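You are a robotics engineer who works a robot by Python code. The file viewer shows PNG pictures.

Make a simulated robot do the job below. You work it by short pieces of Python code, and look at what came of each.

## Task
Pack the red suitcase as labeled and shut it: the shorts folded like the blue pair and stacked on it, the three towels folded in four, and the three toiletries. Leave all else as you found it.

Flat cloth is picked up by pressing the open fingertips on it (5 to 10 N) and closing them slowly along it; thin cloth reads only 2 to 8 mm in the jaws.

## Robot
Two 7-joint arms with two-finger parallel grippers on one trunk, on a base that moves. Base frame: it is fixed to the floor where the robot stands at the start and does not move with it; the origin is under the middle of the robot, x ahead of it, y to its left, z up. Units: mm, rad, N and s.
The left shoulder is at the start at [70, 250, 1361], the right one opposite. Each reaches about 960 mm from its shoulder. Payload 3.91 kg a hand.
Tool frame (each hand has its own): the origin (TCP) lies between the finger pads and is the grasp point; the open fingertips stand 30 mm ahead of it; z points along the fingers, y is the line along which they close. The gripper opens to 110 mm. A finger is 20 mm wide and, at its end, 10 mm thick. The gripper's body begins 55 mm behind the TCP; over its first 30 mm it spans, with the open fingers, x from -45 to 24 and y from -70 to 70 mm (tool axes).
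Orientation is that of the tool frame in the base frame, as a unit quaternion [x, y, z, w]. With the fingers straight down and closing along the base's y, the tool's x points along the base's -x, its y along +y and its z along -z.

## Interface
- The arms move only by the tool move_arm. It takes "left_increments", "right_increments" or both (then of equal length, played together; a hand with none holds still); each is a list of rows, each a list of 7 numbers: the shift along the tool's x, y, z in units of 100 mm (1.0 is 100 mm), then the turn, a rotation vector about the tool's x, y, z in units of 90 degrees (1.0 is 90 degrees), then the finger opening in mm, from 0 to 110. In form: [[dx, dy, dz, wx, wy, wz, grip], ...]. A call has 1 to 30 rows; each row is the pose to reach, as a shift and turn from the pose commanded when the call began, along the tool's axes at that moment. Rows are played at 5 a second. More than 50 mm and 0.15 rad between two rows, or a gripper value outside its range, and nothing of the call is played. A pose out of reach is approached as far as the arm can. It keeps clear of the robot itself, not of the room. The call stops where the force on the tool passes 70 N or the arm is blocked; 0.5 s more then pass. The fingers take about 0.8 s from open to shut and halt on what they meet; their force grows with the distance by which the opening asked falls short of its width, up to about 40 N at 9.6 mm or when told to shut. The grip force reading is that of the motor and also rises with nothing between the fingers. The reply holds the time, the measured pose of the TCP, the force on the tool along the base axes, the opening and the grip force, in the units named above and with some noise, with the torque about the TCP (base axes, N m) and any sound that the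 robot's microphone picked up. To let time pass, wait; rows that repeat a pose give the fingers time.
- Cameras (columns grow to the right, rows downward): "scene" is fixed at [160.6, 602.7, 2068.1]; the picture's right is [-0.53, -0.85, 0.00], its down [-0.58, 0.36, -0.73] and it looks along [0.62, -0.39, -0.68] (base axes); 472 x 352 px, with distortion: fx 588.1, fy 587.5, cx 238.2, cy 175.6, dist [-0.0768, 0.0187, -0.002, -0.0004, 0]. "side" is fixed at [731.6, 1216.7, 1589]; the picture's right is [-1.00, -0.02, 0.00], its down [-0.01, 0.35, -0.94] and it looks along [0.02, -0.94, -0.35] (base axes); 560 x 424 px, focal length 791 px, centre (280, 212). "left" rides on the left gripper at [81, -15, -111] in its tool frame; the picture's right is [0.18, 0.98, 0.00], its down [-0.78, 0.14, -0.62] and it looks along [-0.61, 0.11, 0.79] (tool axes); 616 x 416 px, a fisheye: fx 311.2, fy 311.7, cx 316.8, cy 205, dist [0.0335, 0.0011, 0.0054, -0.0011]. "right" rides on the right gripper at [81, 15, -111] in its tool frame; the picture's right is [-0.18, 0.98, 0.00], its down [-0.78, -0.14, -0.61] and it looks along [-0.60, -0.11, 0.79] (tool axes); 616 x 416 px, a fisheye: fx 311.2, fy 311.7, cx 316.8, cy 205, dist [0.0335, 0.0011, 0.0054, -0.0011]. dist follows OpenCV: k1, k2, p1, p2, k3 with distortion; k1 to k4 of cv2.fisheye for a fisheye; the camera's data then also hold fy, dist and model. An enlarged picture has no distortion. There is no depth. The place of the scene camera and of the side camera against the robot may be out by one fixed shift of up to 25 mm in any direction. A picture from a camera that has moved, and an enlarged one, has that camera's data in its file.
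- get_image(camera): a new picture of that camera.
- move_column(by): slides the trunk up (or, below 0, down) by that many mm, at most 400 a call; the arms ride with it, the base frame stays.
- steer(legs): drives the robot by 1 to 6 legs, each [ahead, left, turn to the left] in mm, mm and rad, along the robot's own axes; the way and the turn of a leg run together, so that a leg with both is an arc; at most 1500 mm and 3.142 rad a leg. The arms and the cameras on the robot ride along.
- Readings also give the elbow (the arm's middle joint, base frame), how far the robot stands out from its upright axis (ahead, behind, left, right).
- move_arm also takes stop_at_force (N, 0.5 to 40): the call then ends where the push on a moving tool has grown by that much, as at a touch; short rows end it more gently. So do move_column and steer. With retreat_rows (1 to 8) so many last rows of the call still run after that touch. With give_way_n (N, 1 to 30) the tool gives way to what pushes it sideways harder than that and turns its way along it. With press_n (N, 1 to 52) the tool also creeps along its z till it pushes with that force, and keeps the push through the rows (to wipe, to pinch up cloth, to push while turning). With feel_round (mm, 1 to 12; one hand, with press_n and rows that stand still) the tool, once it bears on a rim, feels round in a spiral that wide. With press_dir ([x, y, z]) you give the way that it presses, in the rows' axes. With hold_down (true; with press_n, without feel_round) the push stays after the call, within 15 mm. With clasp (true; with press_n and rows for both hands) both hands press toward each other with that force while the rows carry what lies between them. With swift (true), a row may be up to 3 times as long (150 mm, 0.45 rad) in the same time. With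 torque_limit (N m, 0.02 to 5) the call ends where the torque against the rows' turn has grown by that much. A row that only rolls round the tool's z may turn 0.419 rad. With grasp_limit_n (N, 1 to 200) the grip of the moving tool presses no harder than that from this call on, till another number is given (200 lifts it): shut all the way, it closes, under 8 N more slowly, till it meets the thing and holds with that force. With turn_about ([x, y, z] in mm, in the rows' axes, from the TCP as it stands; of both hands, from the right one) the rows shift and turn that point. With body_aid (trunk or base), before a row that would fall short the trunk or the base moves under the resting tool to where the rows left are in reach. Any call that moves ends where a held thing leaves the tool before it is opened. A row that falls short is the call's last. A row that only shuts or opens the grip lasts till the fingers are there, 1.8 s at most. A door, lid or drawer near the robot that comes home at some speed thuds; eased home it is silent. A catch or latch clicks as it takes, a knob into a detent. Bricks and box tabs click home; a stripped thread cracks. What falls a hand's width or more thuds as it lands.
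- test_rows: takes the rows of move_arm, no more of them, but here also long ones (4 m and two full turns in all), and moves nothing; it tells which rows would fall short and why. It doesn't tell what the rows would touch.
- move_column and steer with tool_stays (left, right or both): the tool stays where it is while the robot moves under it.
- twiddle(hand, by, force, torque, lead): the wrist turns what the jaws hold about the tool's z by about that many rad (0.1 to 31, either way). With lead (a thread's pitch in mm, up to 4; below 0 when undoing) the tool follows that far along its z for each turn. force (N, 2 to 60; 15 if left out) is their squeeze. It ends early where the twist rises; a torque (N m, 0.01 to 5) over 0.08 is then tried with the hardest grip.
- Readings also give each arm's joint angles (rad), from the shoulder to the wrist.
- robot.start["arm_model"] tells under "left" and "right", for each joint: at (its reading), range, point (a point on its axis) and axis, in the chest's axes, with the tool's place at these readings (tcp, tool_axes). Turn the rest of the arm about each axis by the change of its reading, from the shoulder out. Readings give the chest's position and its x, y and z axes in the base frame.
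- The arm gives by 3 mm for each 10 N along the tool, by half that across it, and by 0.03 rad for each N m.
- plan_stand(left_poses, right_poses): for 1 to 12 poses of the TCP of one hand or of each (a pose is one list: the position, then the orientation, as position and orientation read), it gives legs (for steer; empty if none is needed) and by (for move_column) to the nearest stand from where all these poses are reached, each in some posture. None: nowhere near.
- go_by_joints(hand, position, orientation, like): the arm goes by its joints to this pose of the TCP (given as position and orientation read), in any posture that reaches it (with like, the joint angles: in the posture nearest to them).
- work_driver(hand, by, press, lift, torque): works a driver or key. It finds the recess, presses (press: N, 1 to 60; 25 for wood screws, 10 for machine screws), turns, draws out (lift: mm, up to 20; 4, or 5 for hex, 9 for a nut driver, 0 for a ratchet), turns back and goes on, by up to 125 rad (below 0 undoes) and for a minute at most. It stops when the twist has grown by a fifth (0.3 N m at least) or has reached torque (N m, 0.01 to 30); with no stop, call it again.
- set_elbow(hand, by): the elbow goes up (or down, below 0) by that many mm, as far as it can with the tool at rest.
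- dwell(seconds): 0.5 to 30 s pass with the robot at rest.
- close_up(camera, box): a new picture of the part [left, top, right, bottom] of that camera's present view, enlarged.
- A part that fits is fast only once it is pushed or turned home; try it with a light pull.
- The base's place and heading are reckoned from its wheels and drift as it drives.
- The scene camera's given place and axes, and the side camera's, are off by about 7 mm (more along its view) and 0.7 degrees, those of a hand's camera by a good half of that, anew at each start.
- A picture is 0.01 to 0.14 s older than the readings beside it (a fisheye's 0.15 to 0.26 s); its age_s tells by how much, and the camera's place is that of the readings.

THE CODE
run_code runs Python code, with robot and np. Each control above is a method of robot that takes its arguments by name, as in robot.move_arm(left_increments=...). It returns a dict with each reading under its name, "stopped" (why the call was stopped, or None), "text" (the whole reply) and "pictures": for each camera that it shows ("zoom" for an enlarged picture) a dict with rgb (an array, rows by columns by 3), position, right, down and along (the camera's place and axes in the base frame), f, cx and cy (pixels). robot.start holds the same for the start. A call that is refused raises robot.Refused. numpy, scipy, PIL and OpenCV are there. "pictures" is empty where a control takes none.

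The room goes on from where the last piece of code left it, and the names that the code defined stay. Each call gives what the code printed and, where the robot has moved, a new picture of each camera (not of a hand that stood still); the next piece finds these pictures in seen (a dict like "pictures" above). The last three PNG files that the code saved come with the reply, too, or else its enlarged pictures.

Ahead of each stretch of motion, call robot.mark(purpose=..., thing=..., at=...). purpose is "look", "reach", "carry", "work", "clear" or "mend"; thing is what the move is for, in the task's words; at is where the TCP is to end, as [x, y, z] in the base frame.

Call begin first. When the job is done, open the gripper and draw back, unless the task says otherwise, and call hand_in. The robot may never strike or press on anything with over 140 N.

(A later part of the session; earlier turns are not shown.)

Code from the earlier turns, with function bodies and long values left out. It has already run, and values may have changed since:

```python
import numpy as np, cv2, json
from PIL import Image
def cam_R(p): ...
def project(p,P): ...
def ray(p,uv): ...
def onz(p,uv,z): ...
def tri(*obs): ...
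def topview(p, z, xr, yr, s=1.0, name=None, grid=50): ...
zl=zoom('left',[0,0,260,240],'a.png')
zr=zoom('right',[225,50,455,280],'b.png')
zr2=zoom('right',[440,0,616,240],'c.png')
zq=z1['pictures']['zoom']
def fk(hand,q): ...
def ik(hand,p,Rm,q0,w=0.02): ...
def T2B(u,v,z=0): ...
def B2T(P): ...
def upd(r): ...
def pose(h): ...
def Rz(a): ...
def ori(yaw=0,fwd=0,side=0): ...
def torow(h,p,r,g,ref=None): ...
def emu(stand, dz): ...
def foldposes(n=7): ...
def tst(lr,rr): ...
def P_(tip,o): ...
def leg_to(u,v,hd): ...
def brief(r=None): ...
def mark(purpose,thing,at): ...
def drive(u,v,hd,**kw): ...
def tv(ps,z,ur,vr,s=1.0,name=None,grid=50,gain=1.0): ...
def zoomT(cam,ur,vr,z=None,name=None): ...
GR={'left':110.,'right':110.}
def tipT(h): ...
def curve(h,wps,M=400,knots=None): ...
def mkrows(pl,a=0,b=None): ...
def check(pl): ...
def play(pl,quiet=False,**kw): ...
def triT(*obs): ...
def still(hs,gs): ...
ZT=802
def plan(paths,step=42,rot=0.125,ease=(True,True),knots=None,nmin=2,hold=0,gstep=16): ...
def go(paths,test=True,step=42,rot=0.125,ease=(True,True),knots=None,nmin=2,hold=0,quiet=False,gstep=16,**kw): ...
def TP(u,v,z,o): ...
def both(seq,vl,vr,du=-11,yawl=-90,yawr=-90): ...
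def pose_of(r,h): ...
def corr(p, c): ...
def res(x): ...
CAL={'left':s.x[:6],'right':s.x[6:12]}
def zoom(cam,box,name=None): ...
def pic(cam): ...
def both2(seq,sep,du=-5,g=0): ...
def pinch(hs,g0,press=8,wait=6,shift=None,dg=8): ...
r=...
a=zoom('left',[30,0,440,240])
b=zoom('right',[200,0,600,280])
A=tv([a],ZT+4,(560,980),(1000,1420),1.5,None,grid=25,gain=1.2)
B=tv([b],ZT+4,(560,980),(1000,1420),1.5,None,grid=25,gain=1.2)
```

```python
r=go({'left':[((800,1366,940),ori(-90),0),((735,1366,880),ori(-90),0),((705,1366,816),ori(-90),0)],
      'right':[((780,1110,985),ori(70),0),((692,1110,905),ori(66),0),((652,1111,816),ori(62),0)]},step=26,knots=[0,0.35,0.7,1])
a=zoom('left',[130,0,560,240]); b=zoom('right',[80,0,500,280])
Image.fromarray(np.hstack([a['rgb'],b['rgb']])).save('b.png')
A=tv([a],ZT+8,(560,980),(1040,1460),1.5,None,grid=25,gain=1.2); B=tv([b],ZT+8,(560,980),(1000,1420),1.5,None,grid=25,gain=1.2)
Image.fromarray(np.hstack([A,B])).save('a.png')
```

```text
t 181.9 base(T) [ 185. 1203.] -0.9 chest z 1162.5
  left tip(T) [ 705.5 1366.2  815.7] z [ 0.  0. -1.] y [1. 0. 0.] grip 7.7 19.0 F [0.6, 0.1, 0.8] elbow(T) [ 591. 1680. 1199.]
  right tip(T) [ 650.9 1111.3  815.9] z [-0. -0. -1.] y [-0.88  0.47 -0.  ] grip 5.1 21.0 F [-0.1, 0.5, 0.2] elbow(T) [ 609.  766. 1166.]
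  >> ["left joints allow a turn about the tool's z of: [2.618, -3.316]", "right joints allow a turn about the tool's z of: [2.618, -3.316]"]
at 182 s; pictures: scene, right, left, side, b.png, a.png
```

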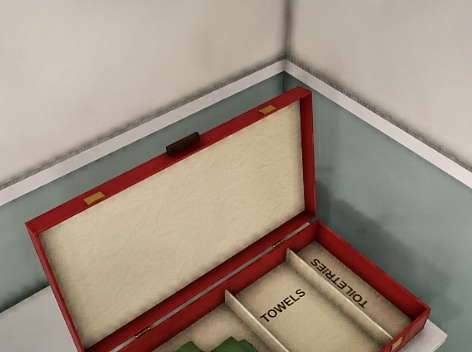

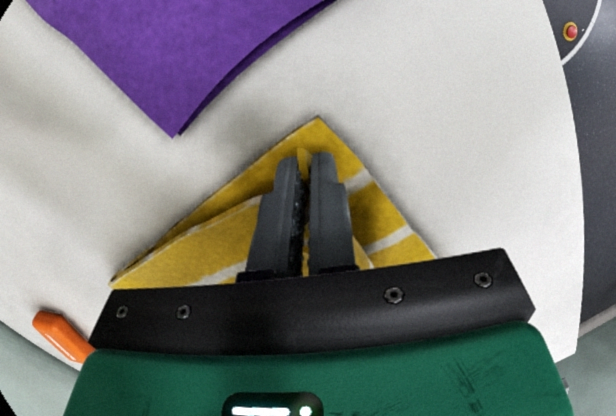

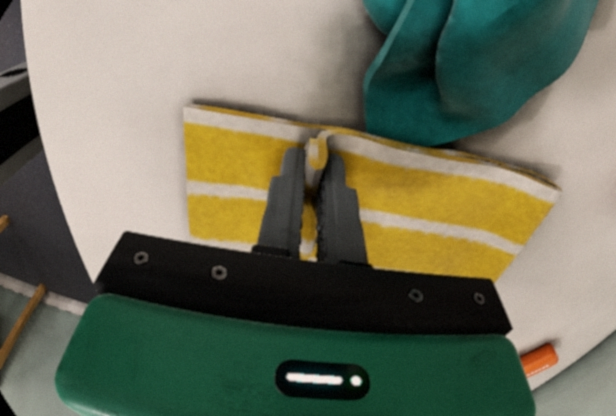

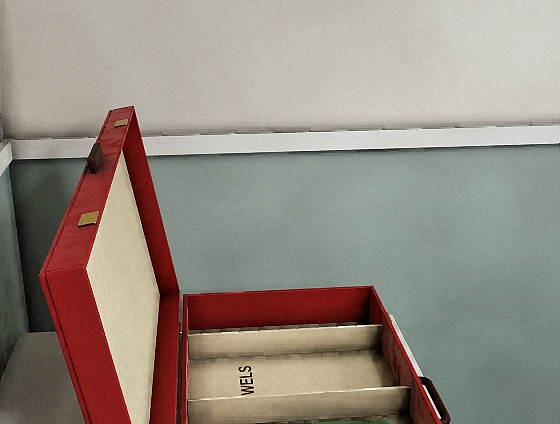

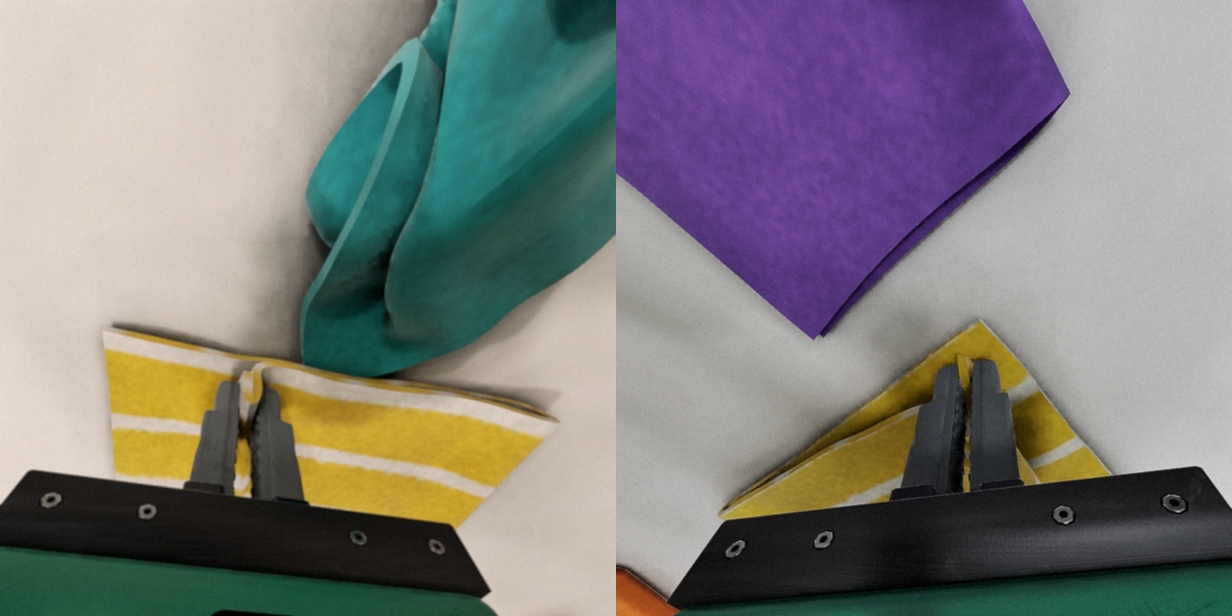

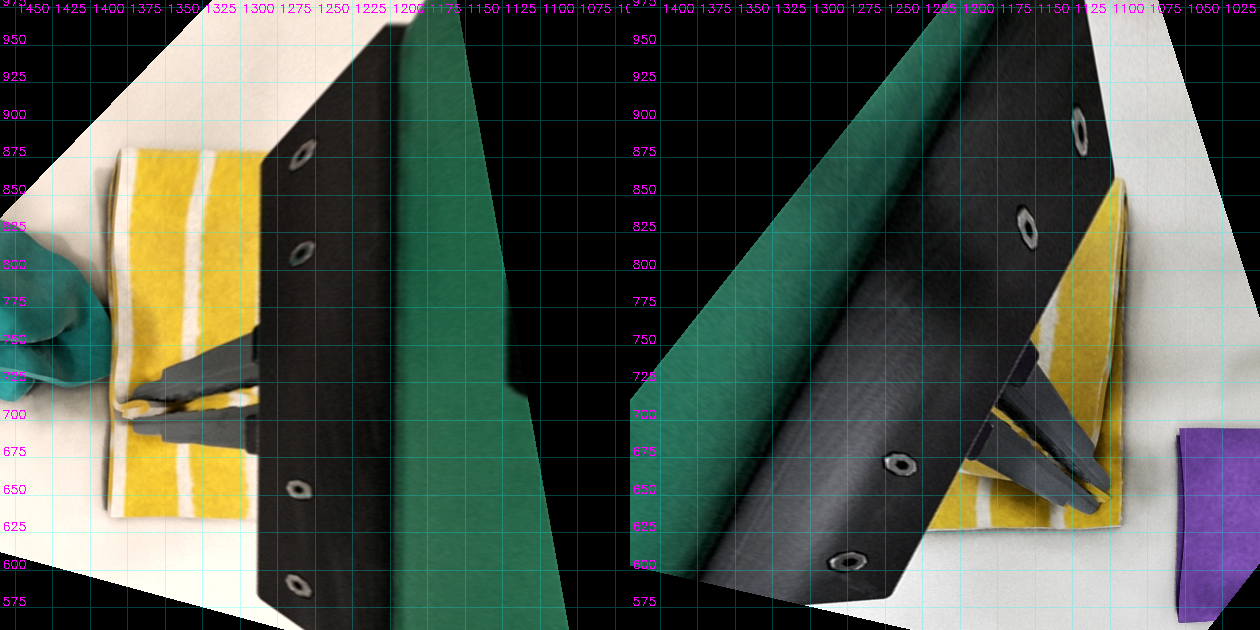

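```python
gs=[0,0,0,20,32,44,56,64]
r=upd(robot.move_arm(left_increments=[[0,-max(g-8,0)/2/100,0,0,0,0,g] for g in gs],press_n=3)); GR['left']=64.; brief(r)
mark('clear','yellow towel',T2B(740,1340,960))
t=tipT('left')
r=go({'left':[((t[0],t[1],822),None,64),((t[0]+5,t[1],860),None,62),((740,1330,960),ori(-90),60)],
      'right':[((649,1108,817),None,26),((642,1098,845),None,34),((660,1060,960),ori(70),50)]},knots=[0,0.25,0.45,1],gstep=12)
a=zoom('left',[130,0,560,240]); b=zoom('right',[80,0,500,280])
Image.fromarray(np.hstack([a['rgb'],b['rgb']])).save('b.png')
A=tv([a],ZT+8,(560,980),(1040,1460),1.5,None,grid=25,gain=1.2); B=tv([b],ZT+8,(560,980),(1000,1420),1.5,None,grid=25,gain=1.2)
Image.fromarray(np.hstack([A,B])).save('a.png')
```

```text
t 184.0 base(T) [ 185. 1203.] -0.9 chest z 1162.4
  left tip(T) [ 676.9 1365.6  813.9] z [ 0.  0. -1.] y [1. 0. 0.] grip 64.0 0.5 F [0.7, 0.2, -0.1] elbow(T) [ 585. 1687. 1198.]
  right tip(T) [ 651.2 1111.1  816.3] z [-0. -0. -1.] y [-0.88  0.47 -0.  ] grip 5.1 20.4 F [0.0, 0.2, 0.3] elbow(T) [ 609.  765. 1166.]
t 186.9 base(T) [ 185. 1203.] -1.0 chest z 1162.6
  left tip(T) [ 740.3 1331.1  960.3] z [-0. -0. -1.] y [ 1.  0. -0.] grip 61.1 0.1 F [0.0, 0.1, -0.3] elbow(T) [ 588. 1661. 1266.]
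  right tip(T) [ 660.4 1058.7  959.4] z [ 0.  0. -1.] y [-0.94  0.35  0.  ] grip 48.3 0.1 F [-0.1, 0.3, -0.2] elbow(T) [ 559.  706. 1242.]
  >> ["left joints allow a turn about the tool's z of: [2.618, -3.665]", "right joints allow a turn about the tool's z of: [3.142, -3.142]"]
at 187 s; pictures: scene, right, left, side, b.png, a.png
```

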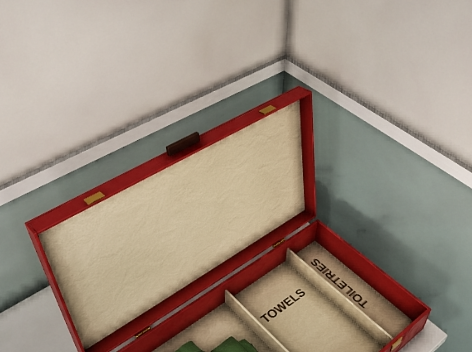

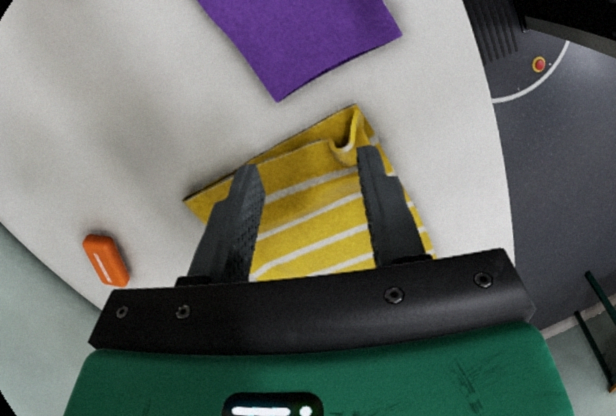

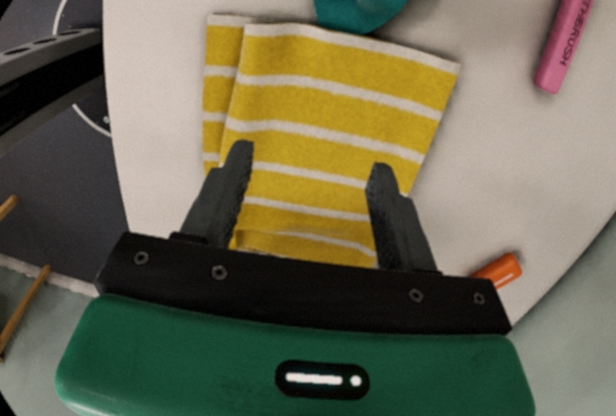

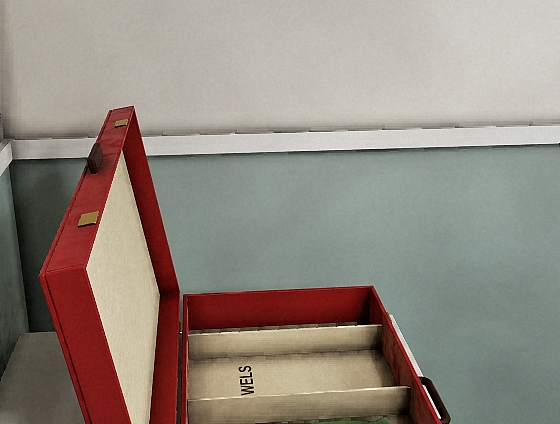

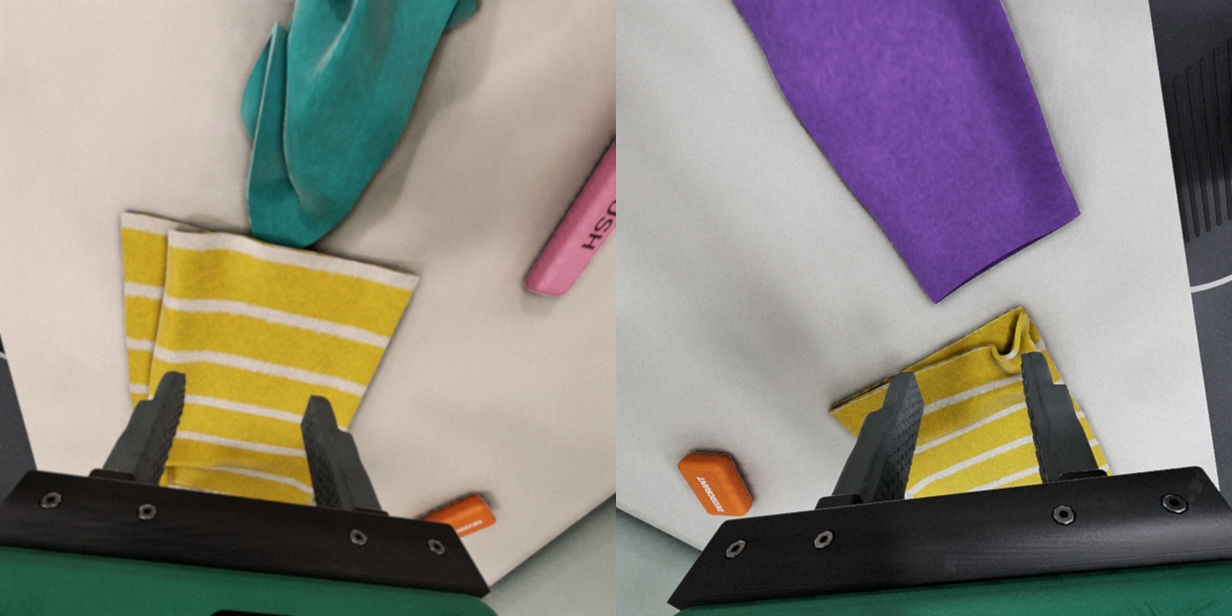

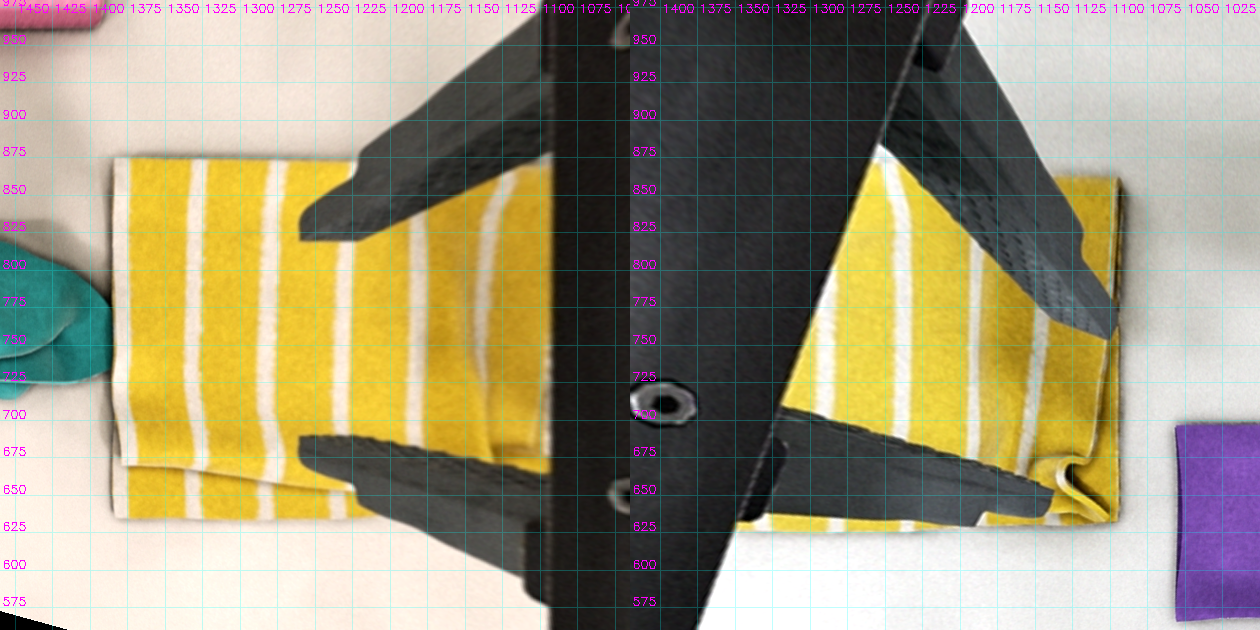

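```python
a=zoom('left',[190,0,330,110]); b=zoom('right',[310,90,400,180]); c=zoom('right',[340,170,450,270],'c.png')
Image.fromarray(np.hstack([a['rgb'],b['rgb']])).save('b.png')
```

```text
at 187 s; pictures: c.png, b.png
```

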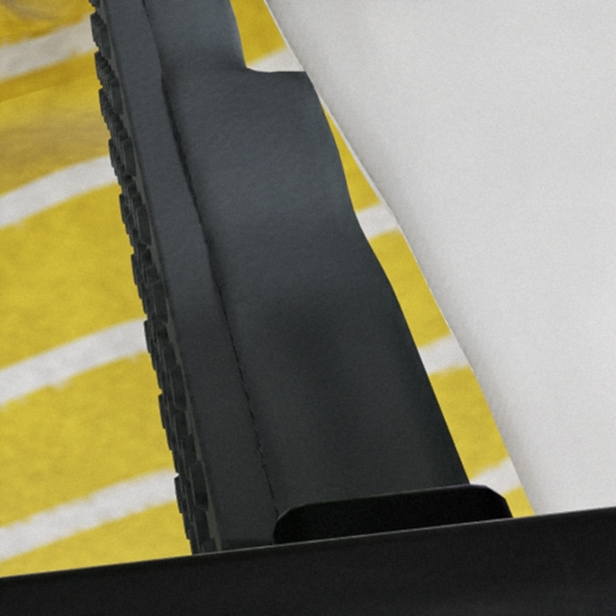

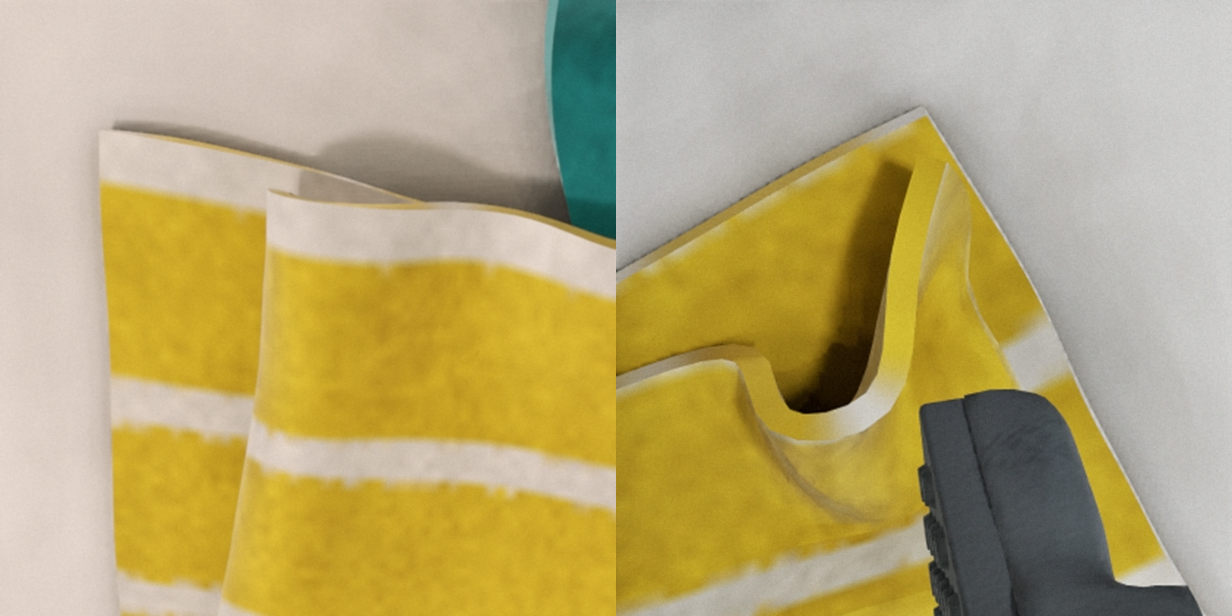

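```python
zlc=corr(zl,CAL['left']); zrc=corr(zr,CAL['right'])
print('wall foot',[B2T(onz(zlc,uv,0)).round() for uv in ((278,0),(372,335))],[B2T(onz(zrc,uv,0)).round() for uv in ((66,0),(106,92))])
print('div2',triT((zlc,(359,571)),(zrc,(373,528))),triT((zlc,(255,383)),(zrc,(276,180))))
print('case FR,RR',triT((zlc,(143,367)),(zrc,(101,221))),triT((zlc,(299,578)),(zrc,(260,577))))
zr2c=corr(zr2,CAL['right']); zqc=corr(zq,CAL['left'])
print('div1',triT((zlc,(402,395)),(zr2c,(46,319))))
print('FL,RL',triT((zqc,(592,98)),(zr2c,(567,150))),triT((zqc,(496,599)),(zr2c,(373,530))))
l=[TP(830,1238,900,ori(-179)),TP(830,1238,808,ori(-179)),TP(830,1238,1040,ori(-179))]
rr_=[TP(680,1238,900,ori(0)),TP(680,1238,808,ori(0)),TP(680,1238,1040,ori(0))]
print('here',tst([torow('left',*a,50) for a in l],[torow('right',*a,50) for a in rr_]))
for stand in [(200,60,-10),(200,120,-20),(200,200,-35)]:
    f=emu(stand,0)
    l2=[TP(790,5,1040,ori(-179)),TP(790,-145,825,ori(-179))]; r2=[TP(640,5,1040,ori(0)),TP(640,-145,825,ori(0))]
    print(stand,tst([torow('left',*a,50) for a in l]+[torow('left',*f(*a),50) for a in l2],[torow('right',*a,50) for a in rr_]+[torow('right',*f(*a),50) for a in r2]))
```

```text
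wall foot [array([-118., -447.,    0.]), array([ 484., -463.,   -0.])] [array([ 497., -455.,    0.]), array([ 644., -449.,    0.])]
div2 (array([ 928.4, -168.7,  857.2]), [0.6, 0.6]) (array([ 569.7, -167.2,  860.5]), [0.6, 0.6])
case FR,RR (array([ 555.7, -286.2,  882.9]), [2.0, 2.0]) (array([ 934.3, -285.7,  884.1]), [0.2, 0.2])
div1 (array([571.8,  44.3, 856.4]), [1.1, 1.1])
FL,RL (array([553.3, 408. , 894.1]), [0.2, 0.2]) (array([927.6, 410.6, 893.7]), [2.1, 2.1])
here every row is in reach
(200, 60, -10) every row is in reach
(200, 120, -20) every row is in reach
(200, 200, -35) every row is in reach
at 187 s; pictures: scene, side
```

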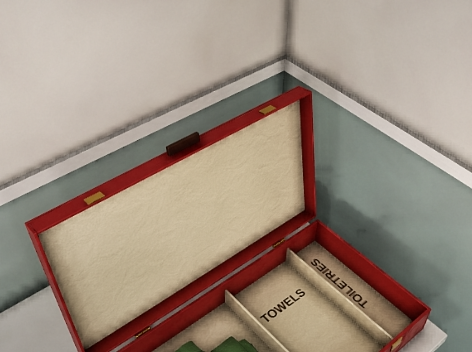

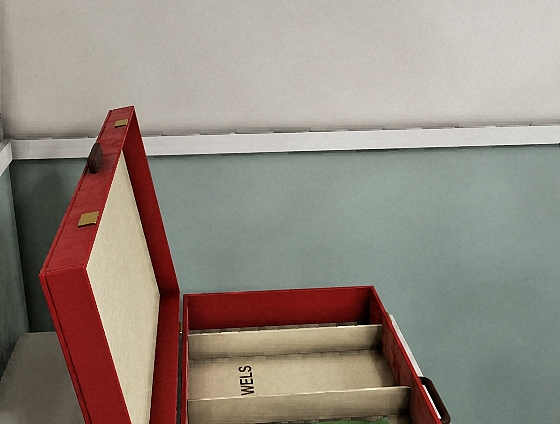

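```python
mark('reach','yellow towel',T2B(832,1239,ZT+36))
r=go({'left':[((810,1290,940),ori(-140),56),((833,1239,880),ori(-179.9),56)],'right':[((650,1150,940),ori(30),56),((682,1240,880),ori(0),56)]},knots=[0,0.55,1],rot=0.135)
a=zoom('left',[60,0,560,240]); b=zoom('right',[60,0,560,240])
A=tv([a],ZT+8,(580,940),(1050,1450),1.6,None,grid=25,gain=1.2); B=tv([b],ZT+8,(580,940),(1050,1450),1.6,None,grid=25,gain=1.2)
Image.fromarray(np.hstack([A,B])).save('a.png')
```

```text
t 190.3 base(T) [ 185. 1203.] -0.9 chest z 1162.0
  left tip(T) [ 833.5 1239.3  879.6] z [-0. -0. -1.] y [ 0. -1.  0.] grip 58.2 0.1 F [0.2, -0.1, 0.1] elbow(T) [ 648. 1550. 1192.]
  right tip(T) [ 680.9 1240.6  880.4] z [-0. -0. -1.] y [-0.01  1.   -0.  ] grip 54.4 0.0 F [-0.1, 0.1, 0.0] elbow(T) [ 647.  889. 1215.]
  >> ["left joints allow a turn about the tool's z of: [0.873, -5.236]", "right joints allow a turn about the tool's z of: [1.396, -4.538]"]
at 190 s; pictures: scene, right, left, side, a.png
```

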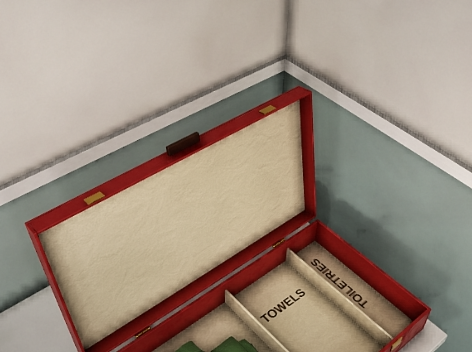

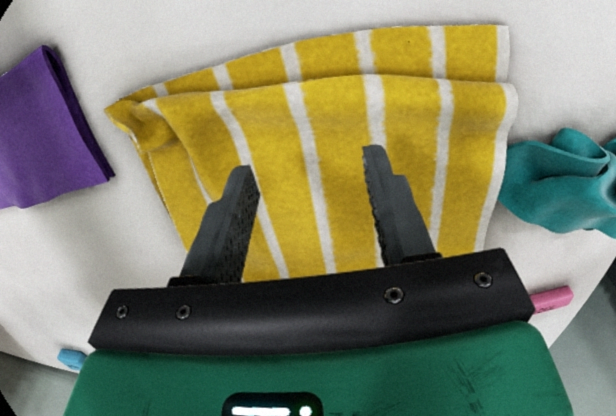

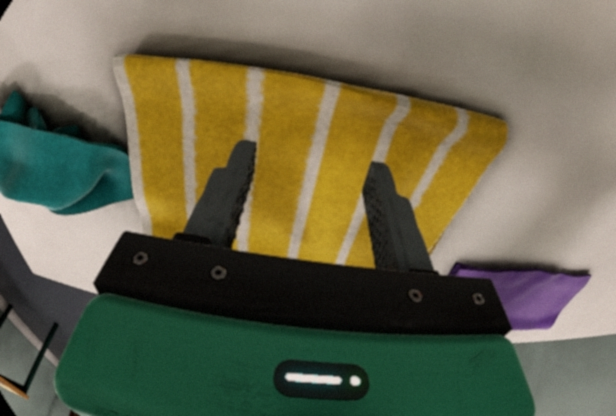

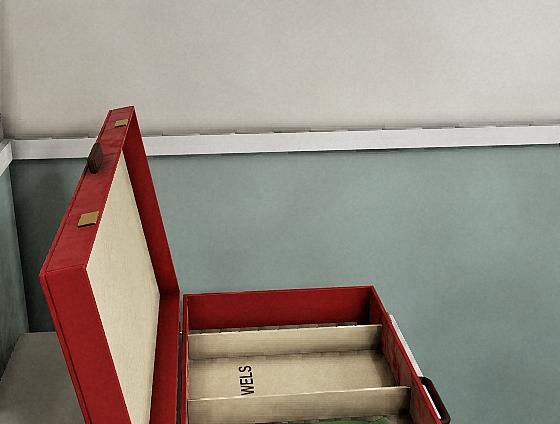

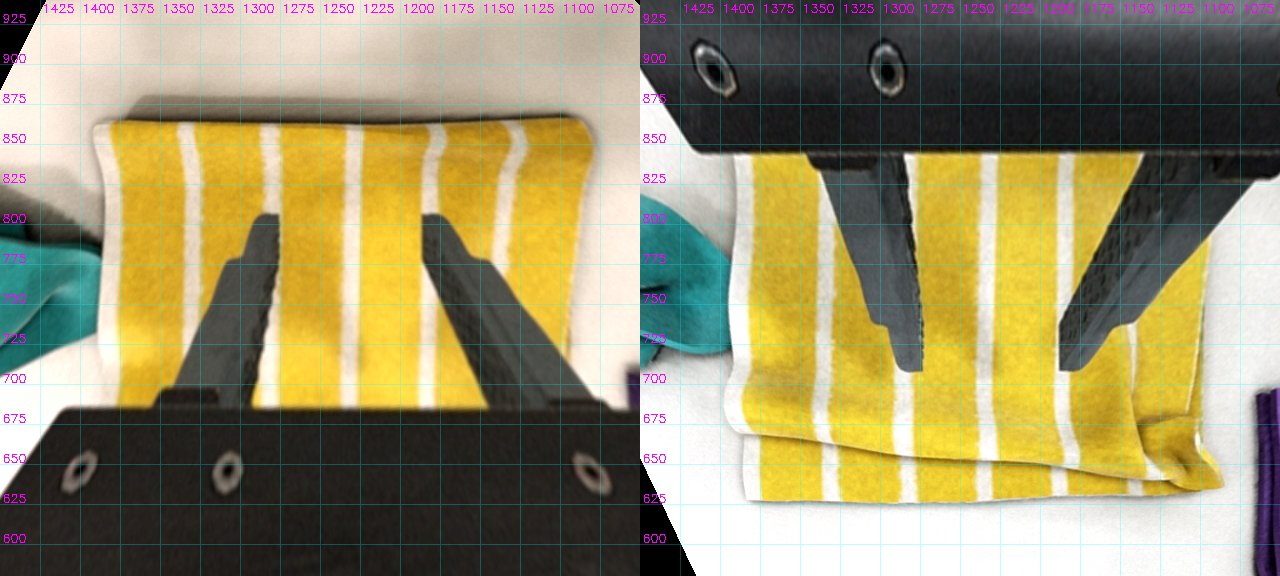

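```python
b=zoom('right',[380,20,530,150]); c=zoom('right',[220,20,390,150]); d=zoom('right',[95,50,245,180],'c.png')
Image.fromarray(np.hstack([c['rgb'],b['rgb']])).save('b.png')
```

```text
at 190 s; pictures: c.png, b.png
```

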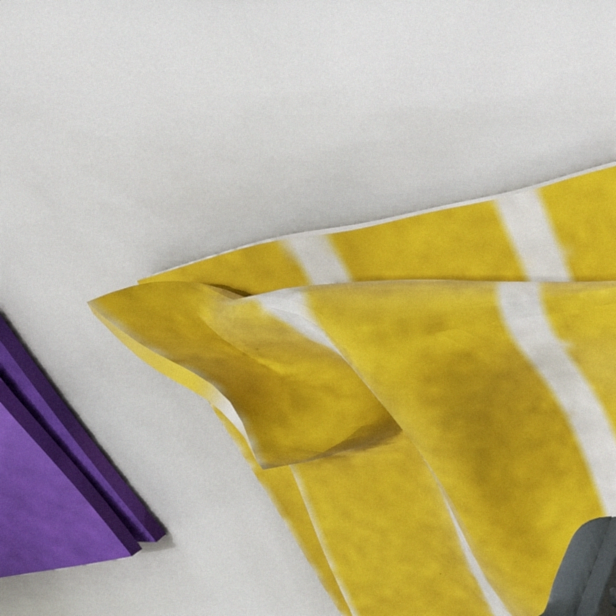

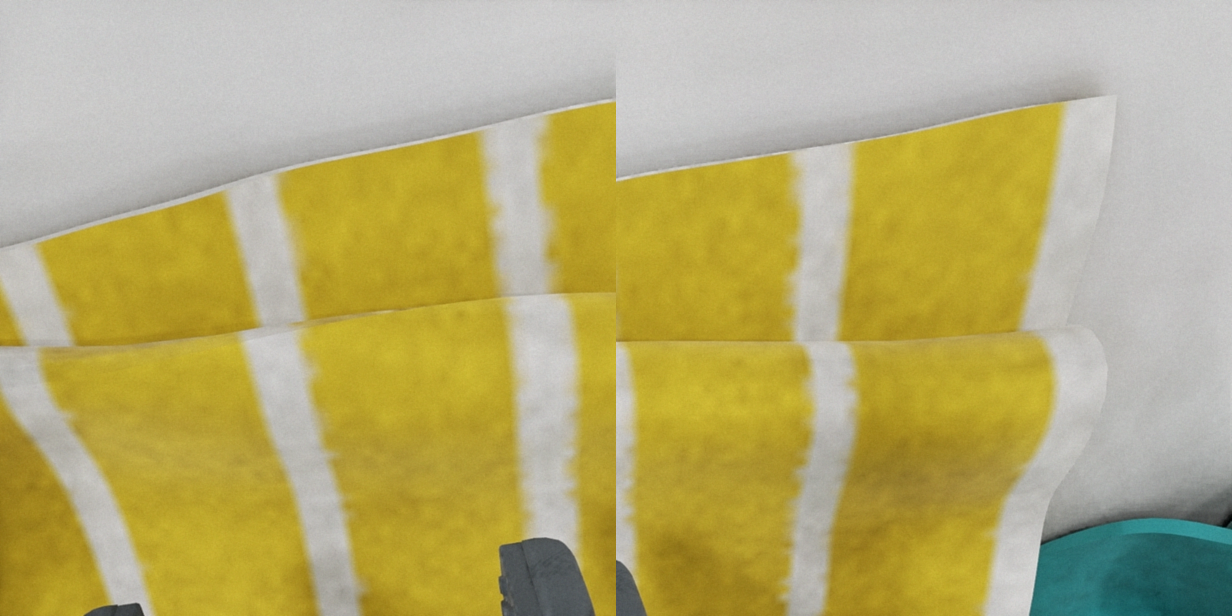

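```python
mark('mend','yellow towel',T2B(600,1240,840))
r=go({'left':[((838,1239,814),ori(-179.9,8),56)],'right':[((690,1240,860),ori(0),100),((708,1240,814),ori(0),104)]},step=30,gstep=20)
r=upd(robot.move_arm(**still(['right'],[104]*9),press_n=3)); brief(r)
r=upd(robot.move_arm(**still(['left'],[56]*7),press_n=9,hold_down=True)); brief(r)
```

```text
t 192.0 base(T) [ 185. 1203.] -0.9 chest z 1160.9
  left tip(T) [ 838.1 1238.5  814.7] z [-0.13  0.   -0.99] y [ 0. -1. -0.] grip 55.0 0.3 F [-0.1, 0.2, 0.9] elbow(T) [ 655. 1525. 1141.]
  right tip(T) [ 708.6 1240.8  813.9] z [-0.  0. -1.] y [-0.  1.  0.] grip 101.8 0.0 F [0.0, 0.2, 0.5] elbow(T) [ 652.  900. 1175.]
  >> ["left joints allow a turn about the tool's z of: [0.698, -5.411]", "right joints allow a turn about the tool's z of: [1.571, -4.363]"]
t 194.5 base(T) [ 185. 1203.] -0.9 chest z 1160.9
  left tip(T) [ 838.2 1238.5  814.8] z [-0.13  0.   -0.99] y [ 0. -1. -0.] grip 55.0 0.5 F [0.0, 0.3, 0.9] elbow(T) [ 655. 1525. 1141.]
  right tip(T) [ 708.6 1240.6  811.6] z [-0.  0. -1.] y [-0.  1.  0.] grip 102.1 0.1 F [0.2, 0.0, 3.2] elbow(T) [ 652.  899. 1173.]
t 196.9 base(T) [ 185. 1203.] -0.9 chest z 1160.8
  left tip(T) [ 837.8 1238.7  811.2] z [-0.13  0.   -0.99] y [ 0. -1. -0.] grip 54.7 0.1 F [-0.6, 1.0, 7.6] elbow(T) [ 655. 1525. 1139.]
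  right tip(T) [ 708.6 1240.7  811.8] z [ 0.    0.01 -1.  ] y [0.   1.   0.01] grip 105.0 0.0 F [-0.5, -0.4, 2.6] elbow(T) [ 652.  899. 1173.]
at 197 s; pictures: scene, right, left, side
```

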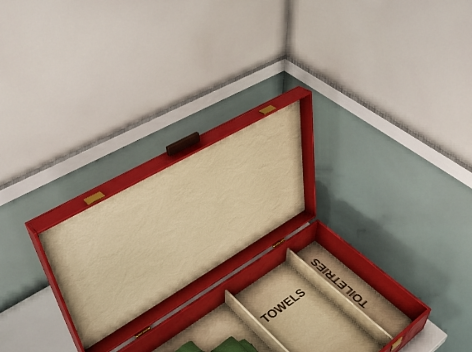

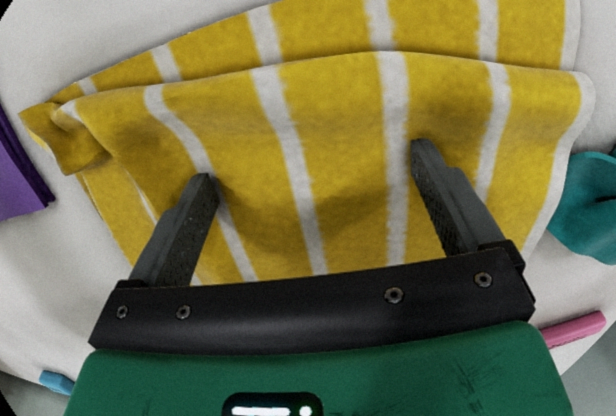

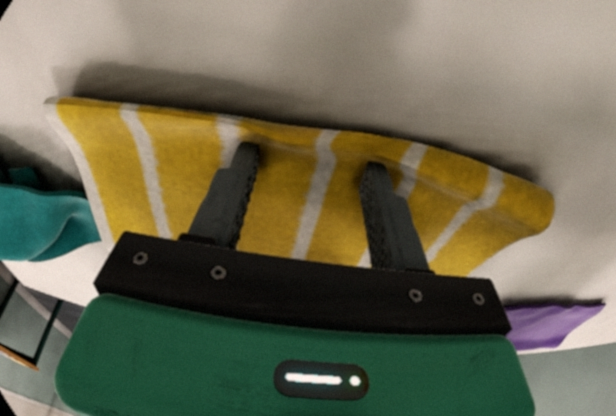

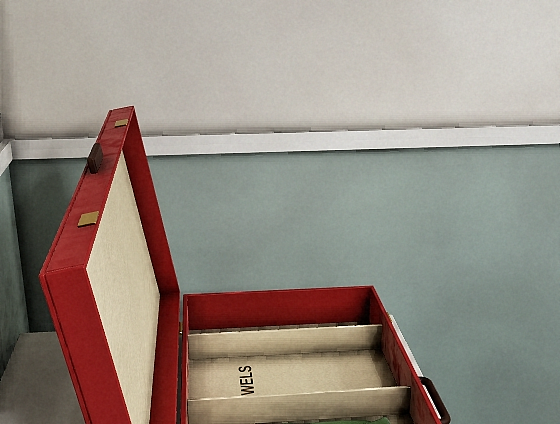

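```python
r=go({'right':[((703,1240.7,812.8),None,104),((612,1240.7,812.8),None,104)]},step=12)
b=zoom('right',[60,20,560,260],'b.png')
tv([b],ZT+8,(560,800),(1050,1450),2.4,'a.png',grid=25,gain=1.2)
```

```text
t 199.5 base(T) [ 185. 1203.] -0.9 chest z 1162.7
  left tip(T) [ 837.2 1238.6  810.9] z [-0.13  0.   -0.99] y [ 0. -1. -0.] grip 55.0 0.2 F [-1.5, 1.0, 8.3] elbow(T) [ 655. 1525. 1139.]
  right tip(T) [ 611.4 1240.4  812.2] z [ 0.    0.01 -1.  ] y [-0.    1.    0.01] grip 104.6 0.1 F [0.0, 0.1, 0.0] elbow(T) [ 652.  902. 1181.]
  >> ["right joints allow a turn about the tool's z of: [1.222, -4.712]"]
at 200 s; pictures: scene, right, side, b.png, a.png
```

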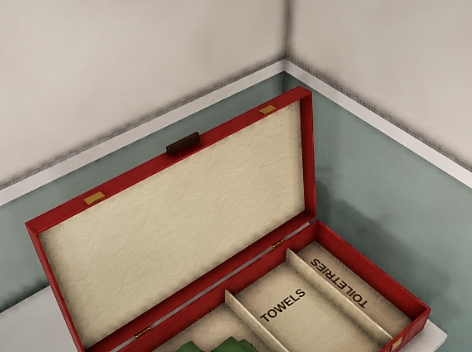

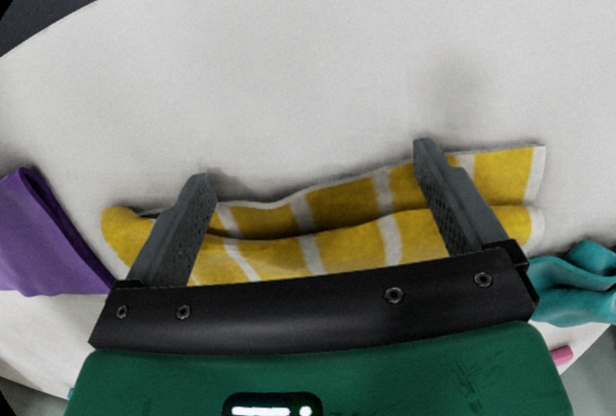

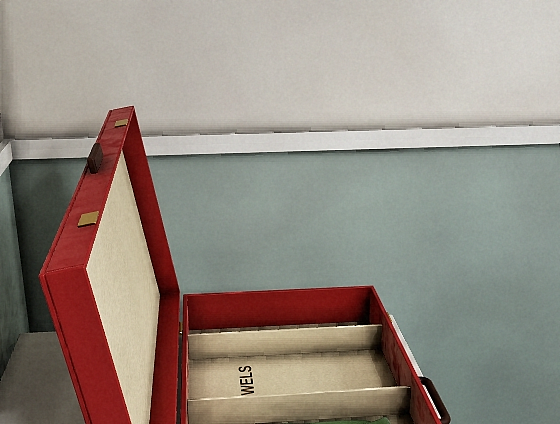

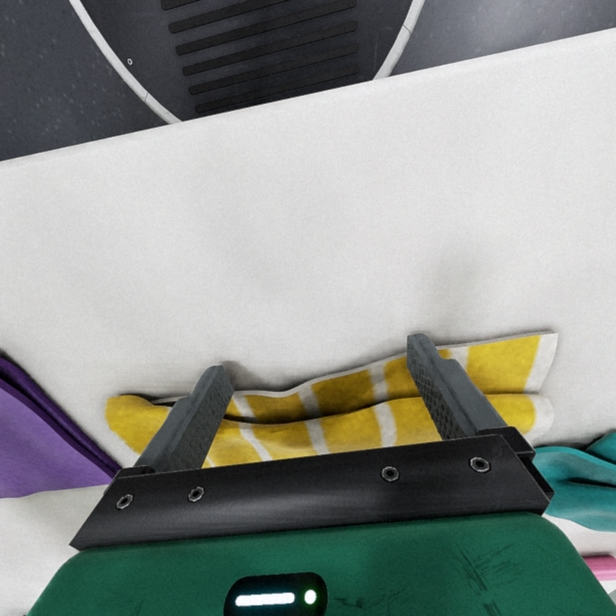

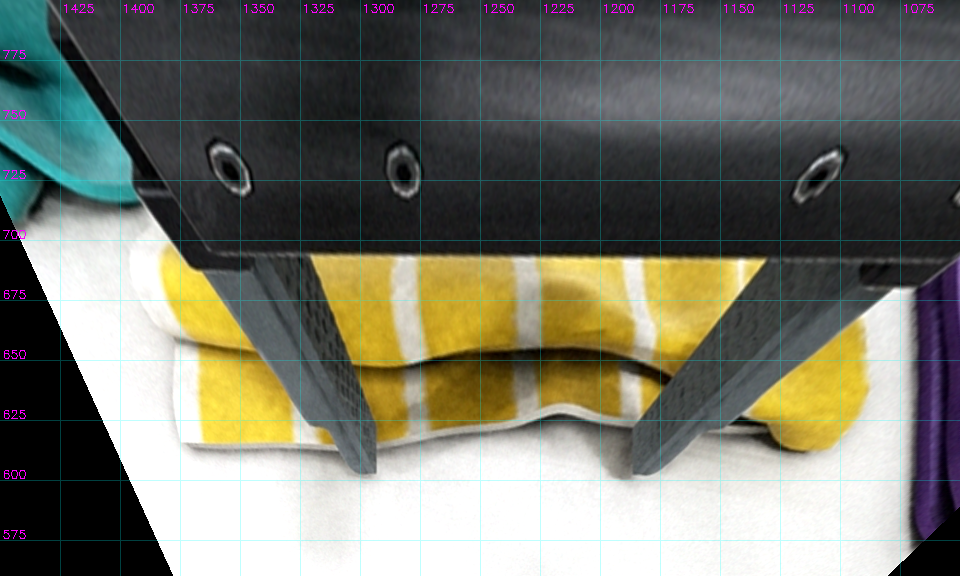

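```python
mark('mend','yellow towel',T2B(668,1345,842))
r=go({'left':[((836,1245,850),None,56),((770,1320,905),ori(-135),50),((668,1345,885),ori(-90),46)],
      'right':[((608,1232,850),None,95),((620,1170,900),ori(45),65),((655,1150,885),ori(90),46)]},knots=[0,0.15,0.55,1],rot=0.135)
a=zoom('left',[130,0,500,260]); b=zoom('right',[130,0,500,260])
Image.fromarray(np.hstack([a['rgb'],b['rgb']])).save('b.png')
A=tv([a],ZT+18,(580,900),(1200,1450),2.4,None,grid=25,gain=1.2); B=tv([b],ZT+18,(580,900),(1050,1300),2.4,None,grid=25,gain=1.2)
Image.fromarray(np.hstack([A,B])).save('a.png')
```

```text
t 203.1 base(T) [ 185. 1203.] -0.9 chest z 1161.4
  left tip(T) [ 668.3 1345.4  880.6] z [-0. -0. -1.] y [ 1. -0. -0.] grip 46.1 0.2 F [0.2, 0.4, -0.1] elbow(T) [ 582. 1688. 1217.]
  right tip(T) [ 655.5 1150.   885.3] z [-0. -0. -1.] y [-1.    0.01  0.  ] grip 47.4 0.2 F [-0.4, 0.0, 0.0] elbow(T) [ 620.  800. 1223.]
  >> ["left joints allow a turn about the tool's z of: [2.793, -3.142]", "right joints allow a turn about the tool's z of: [2.967, -2.967]"]
at 203 s; pictures: scene, right, left, side, b.png, a.png
```

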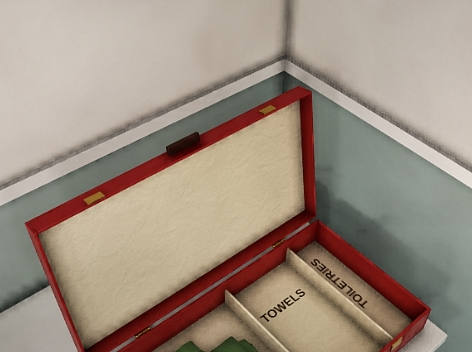

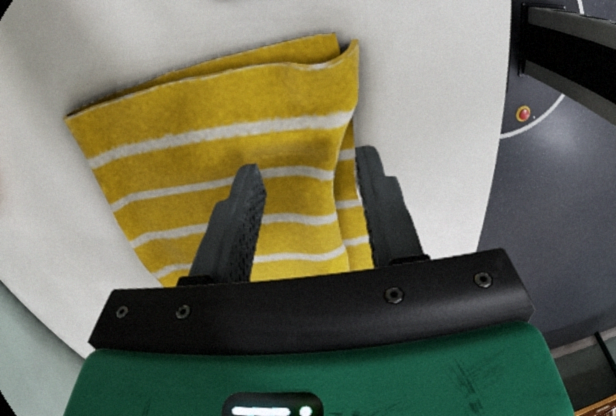

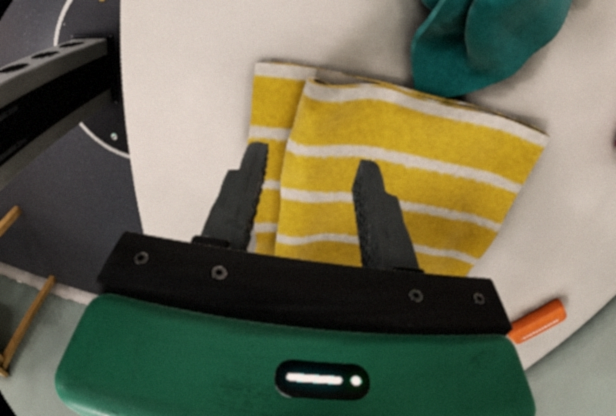

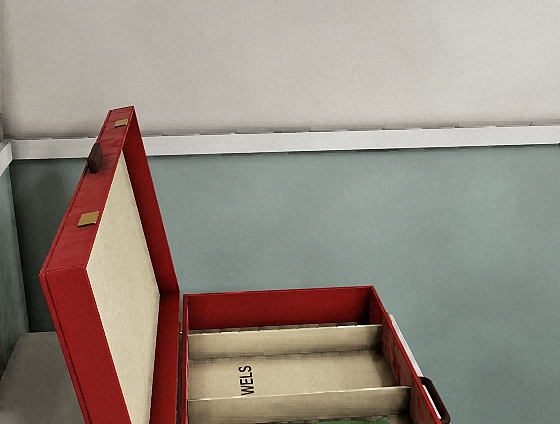

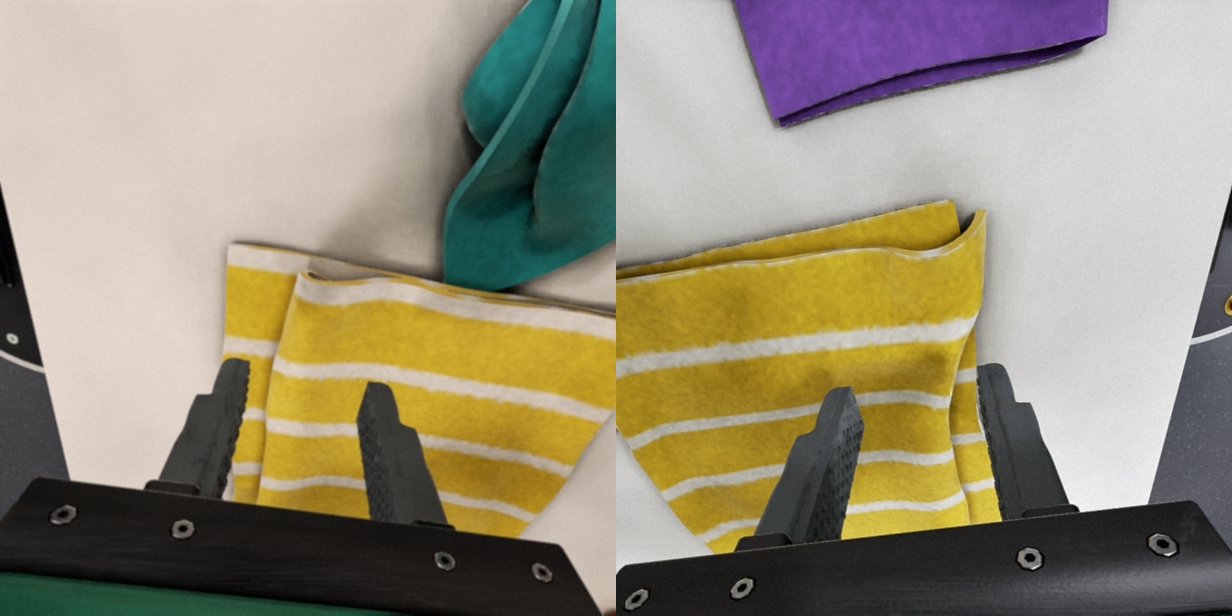

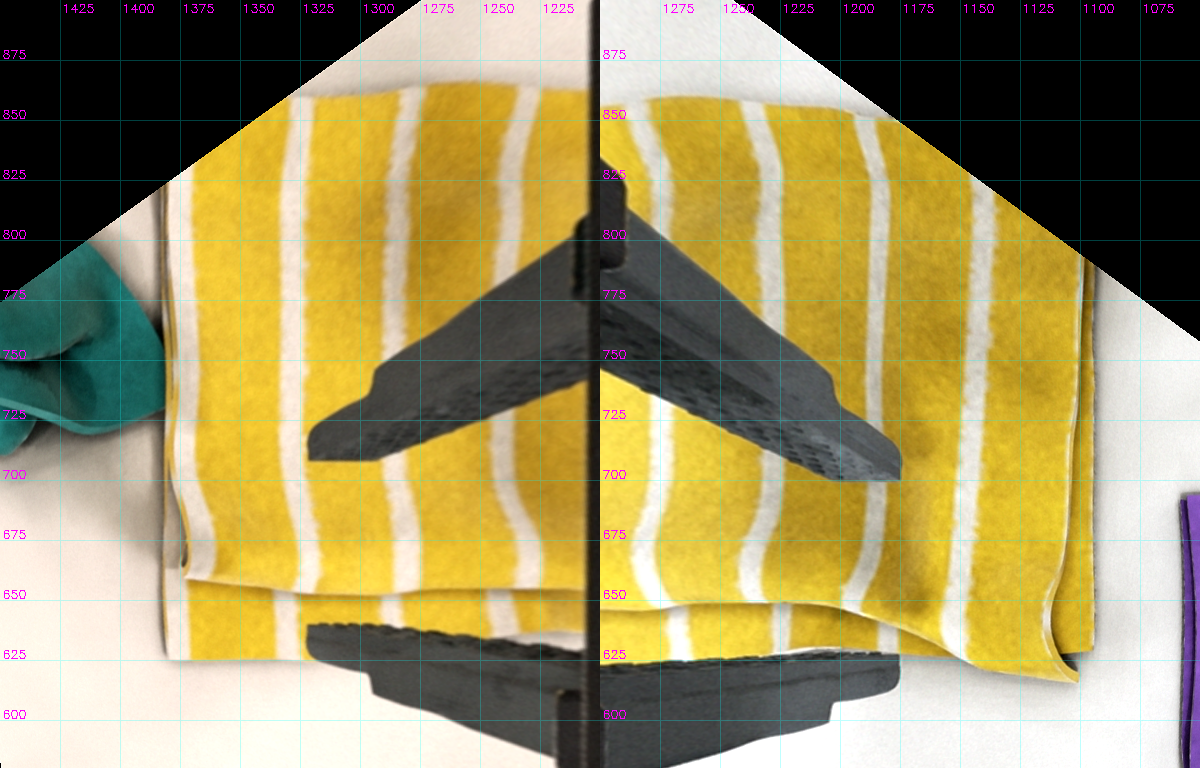

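```python
mark('reach','yellow towel',T2B(835,1239,ZT+38))
r=go({'left':[((790,1310,895),ori(-135),52),((835,1238,860),ori(-179.9,3),58),((835,1238,814),ori(-179.9,3),58)],
      'right':[((650,1190,895),ori(45),52),((690,1238,860),ori(0),58),((690,1238,814),ori(0),58)]},knots=[0,0.4,0.8,1],rot=0.135)
mark('work','yellow towel',T2B(835,1239,ZT+38))
def pinch(hs,g0,press=8,wait=6,shift=None,dg=8,lim=25):
    g0s=g0 if isinstance(g0,dict) else {h:g0 for h in hs}
    n=int(np.ceil((max(g0s.values())-18)/dg))
    kw={}
    for h in hs:
        g=g0s[h]; gs=[g]*wait+list(np.linspace(g,18,n+1)[1:])+[0,0]
        s=(shift or {}).get(h,0)
        kw[h+'_increments']=[[0,s*(g-max(x,4))/2/100,0,0,0,0,float(x)] for x in gs]; GR[h]=0.
    r=upd(robot.move_arm(**kw,press_n=press,grasp_limit_n=lim)); brief(r); return r
r=pinch(['left','right'],58,press=9,wait=5)
a=zoom('left',[160,40,480,260])['rgb']; b=zoom('right',[150,20,470,260])['rgb']
Image.fromarray(np.hstack([a,b])).save('a.png')
```

```text
t 207.1 base(T) [ 185. 1203.] -0.9 chest z 1163.6
  left tip(T) [ 834.6 1238.3  814.2] z [-0.05  0.   -1.  ] y [ 0. -1. -0.] grip 58.2 0.1 F [0.3, 0.4, 0.1] elbow(T) [ 653. 1537. 1148.]
  right tip(T) [ 689.5 1238.1  814.2] z [-0.  0. -1.] y [-0.  1.  0.] grip 58.2 0.0 F [-0.4, 0.2, 1.5] elbow(T) [ 652.  899. 1182.]
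  >> ["left joints allow a turn about the tool's z of: [0.873, -5.236]", "right joints allow a turn about the tool's z of: [1.396, -4.363]"]
t 211.6 base(T) [ 185. 1203.] -1.0 chest z 1163.4
  left tip(T) [ 834.1 1238.1  809.9] z [-0.05 -0.   -1.  ] y [ 0. -1.  0.] grip 5.1 24.9 F [-0.4, -0.1, 8.5] elbow(T) [ 652. 1537. 1144.]
  right tip(T) [ 689.6 1238.8  811.3] z [ 0.    0.01 -1.  ] y [-0.    1.    0.01] grip 7.7 26.5 F [0.2, 0.9, 8.8] elbow(T) [ 652.  899. 1178.]
at 212 s; pictures: scene, right, left, side, a.png
```

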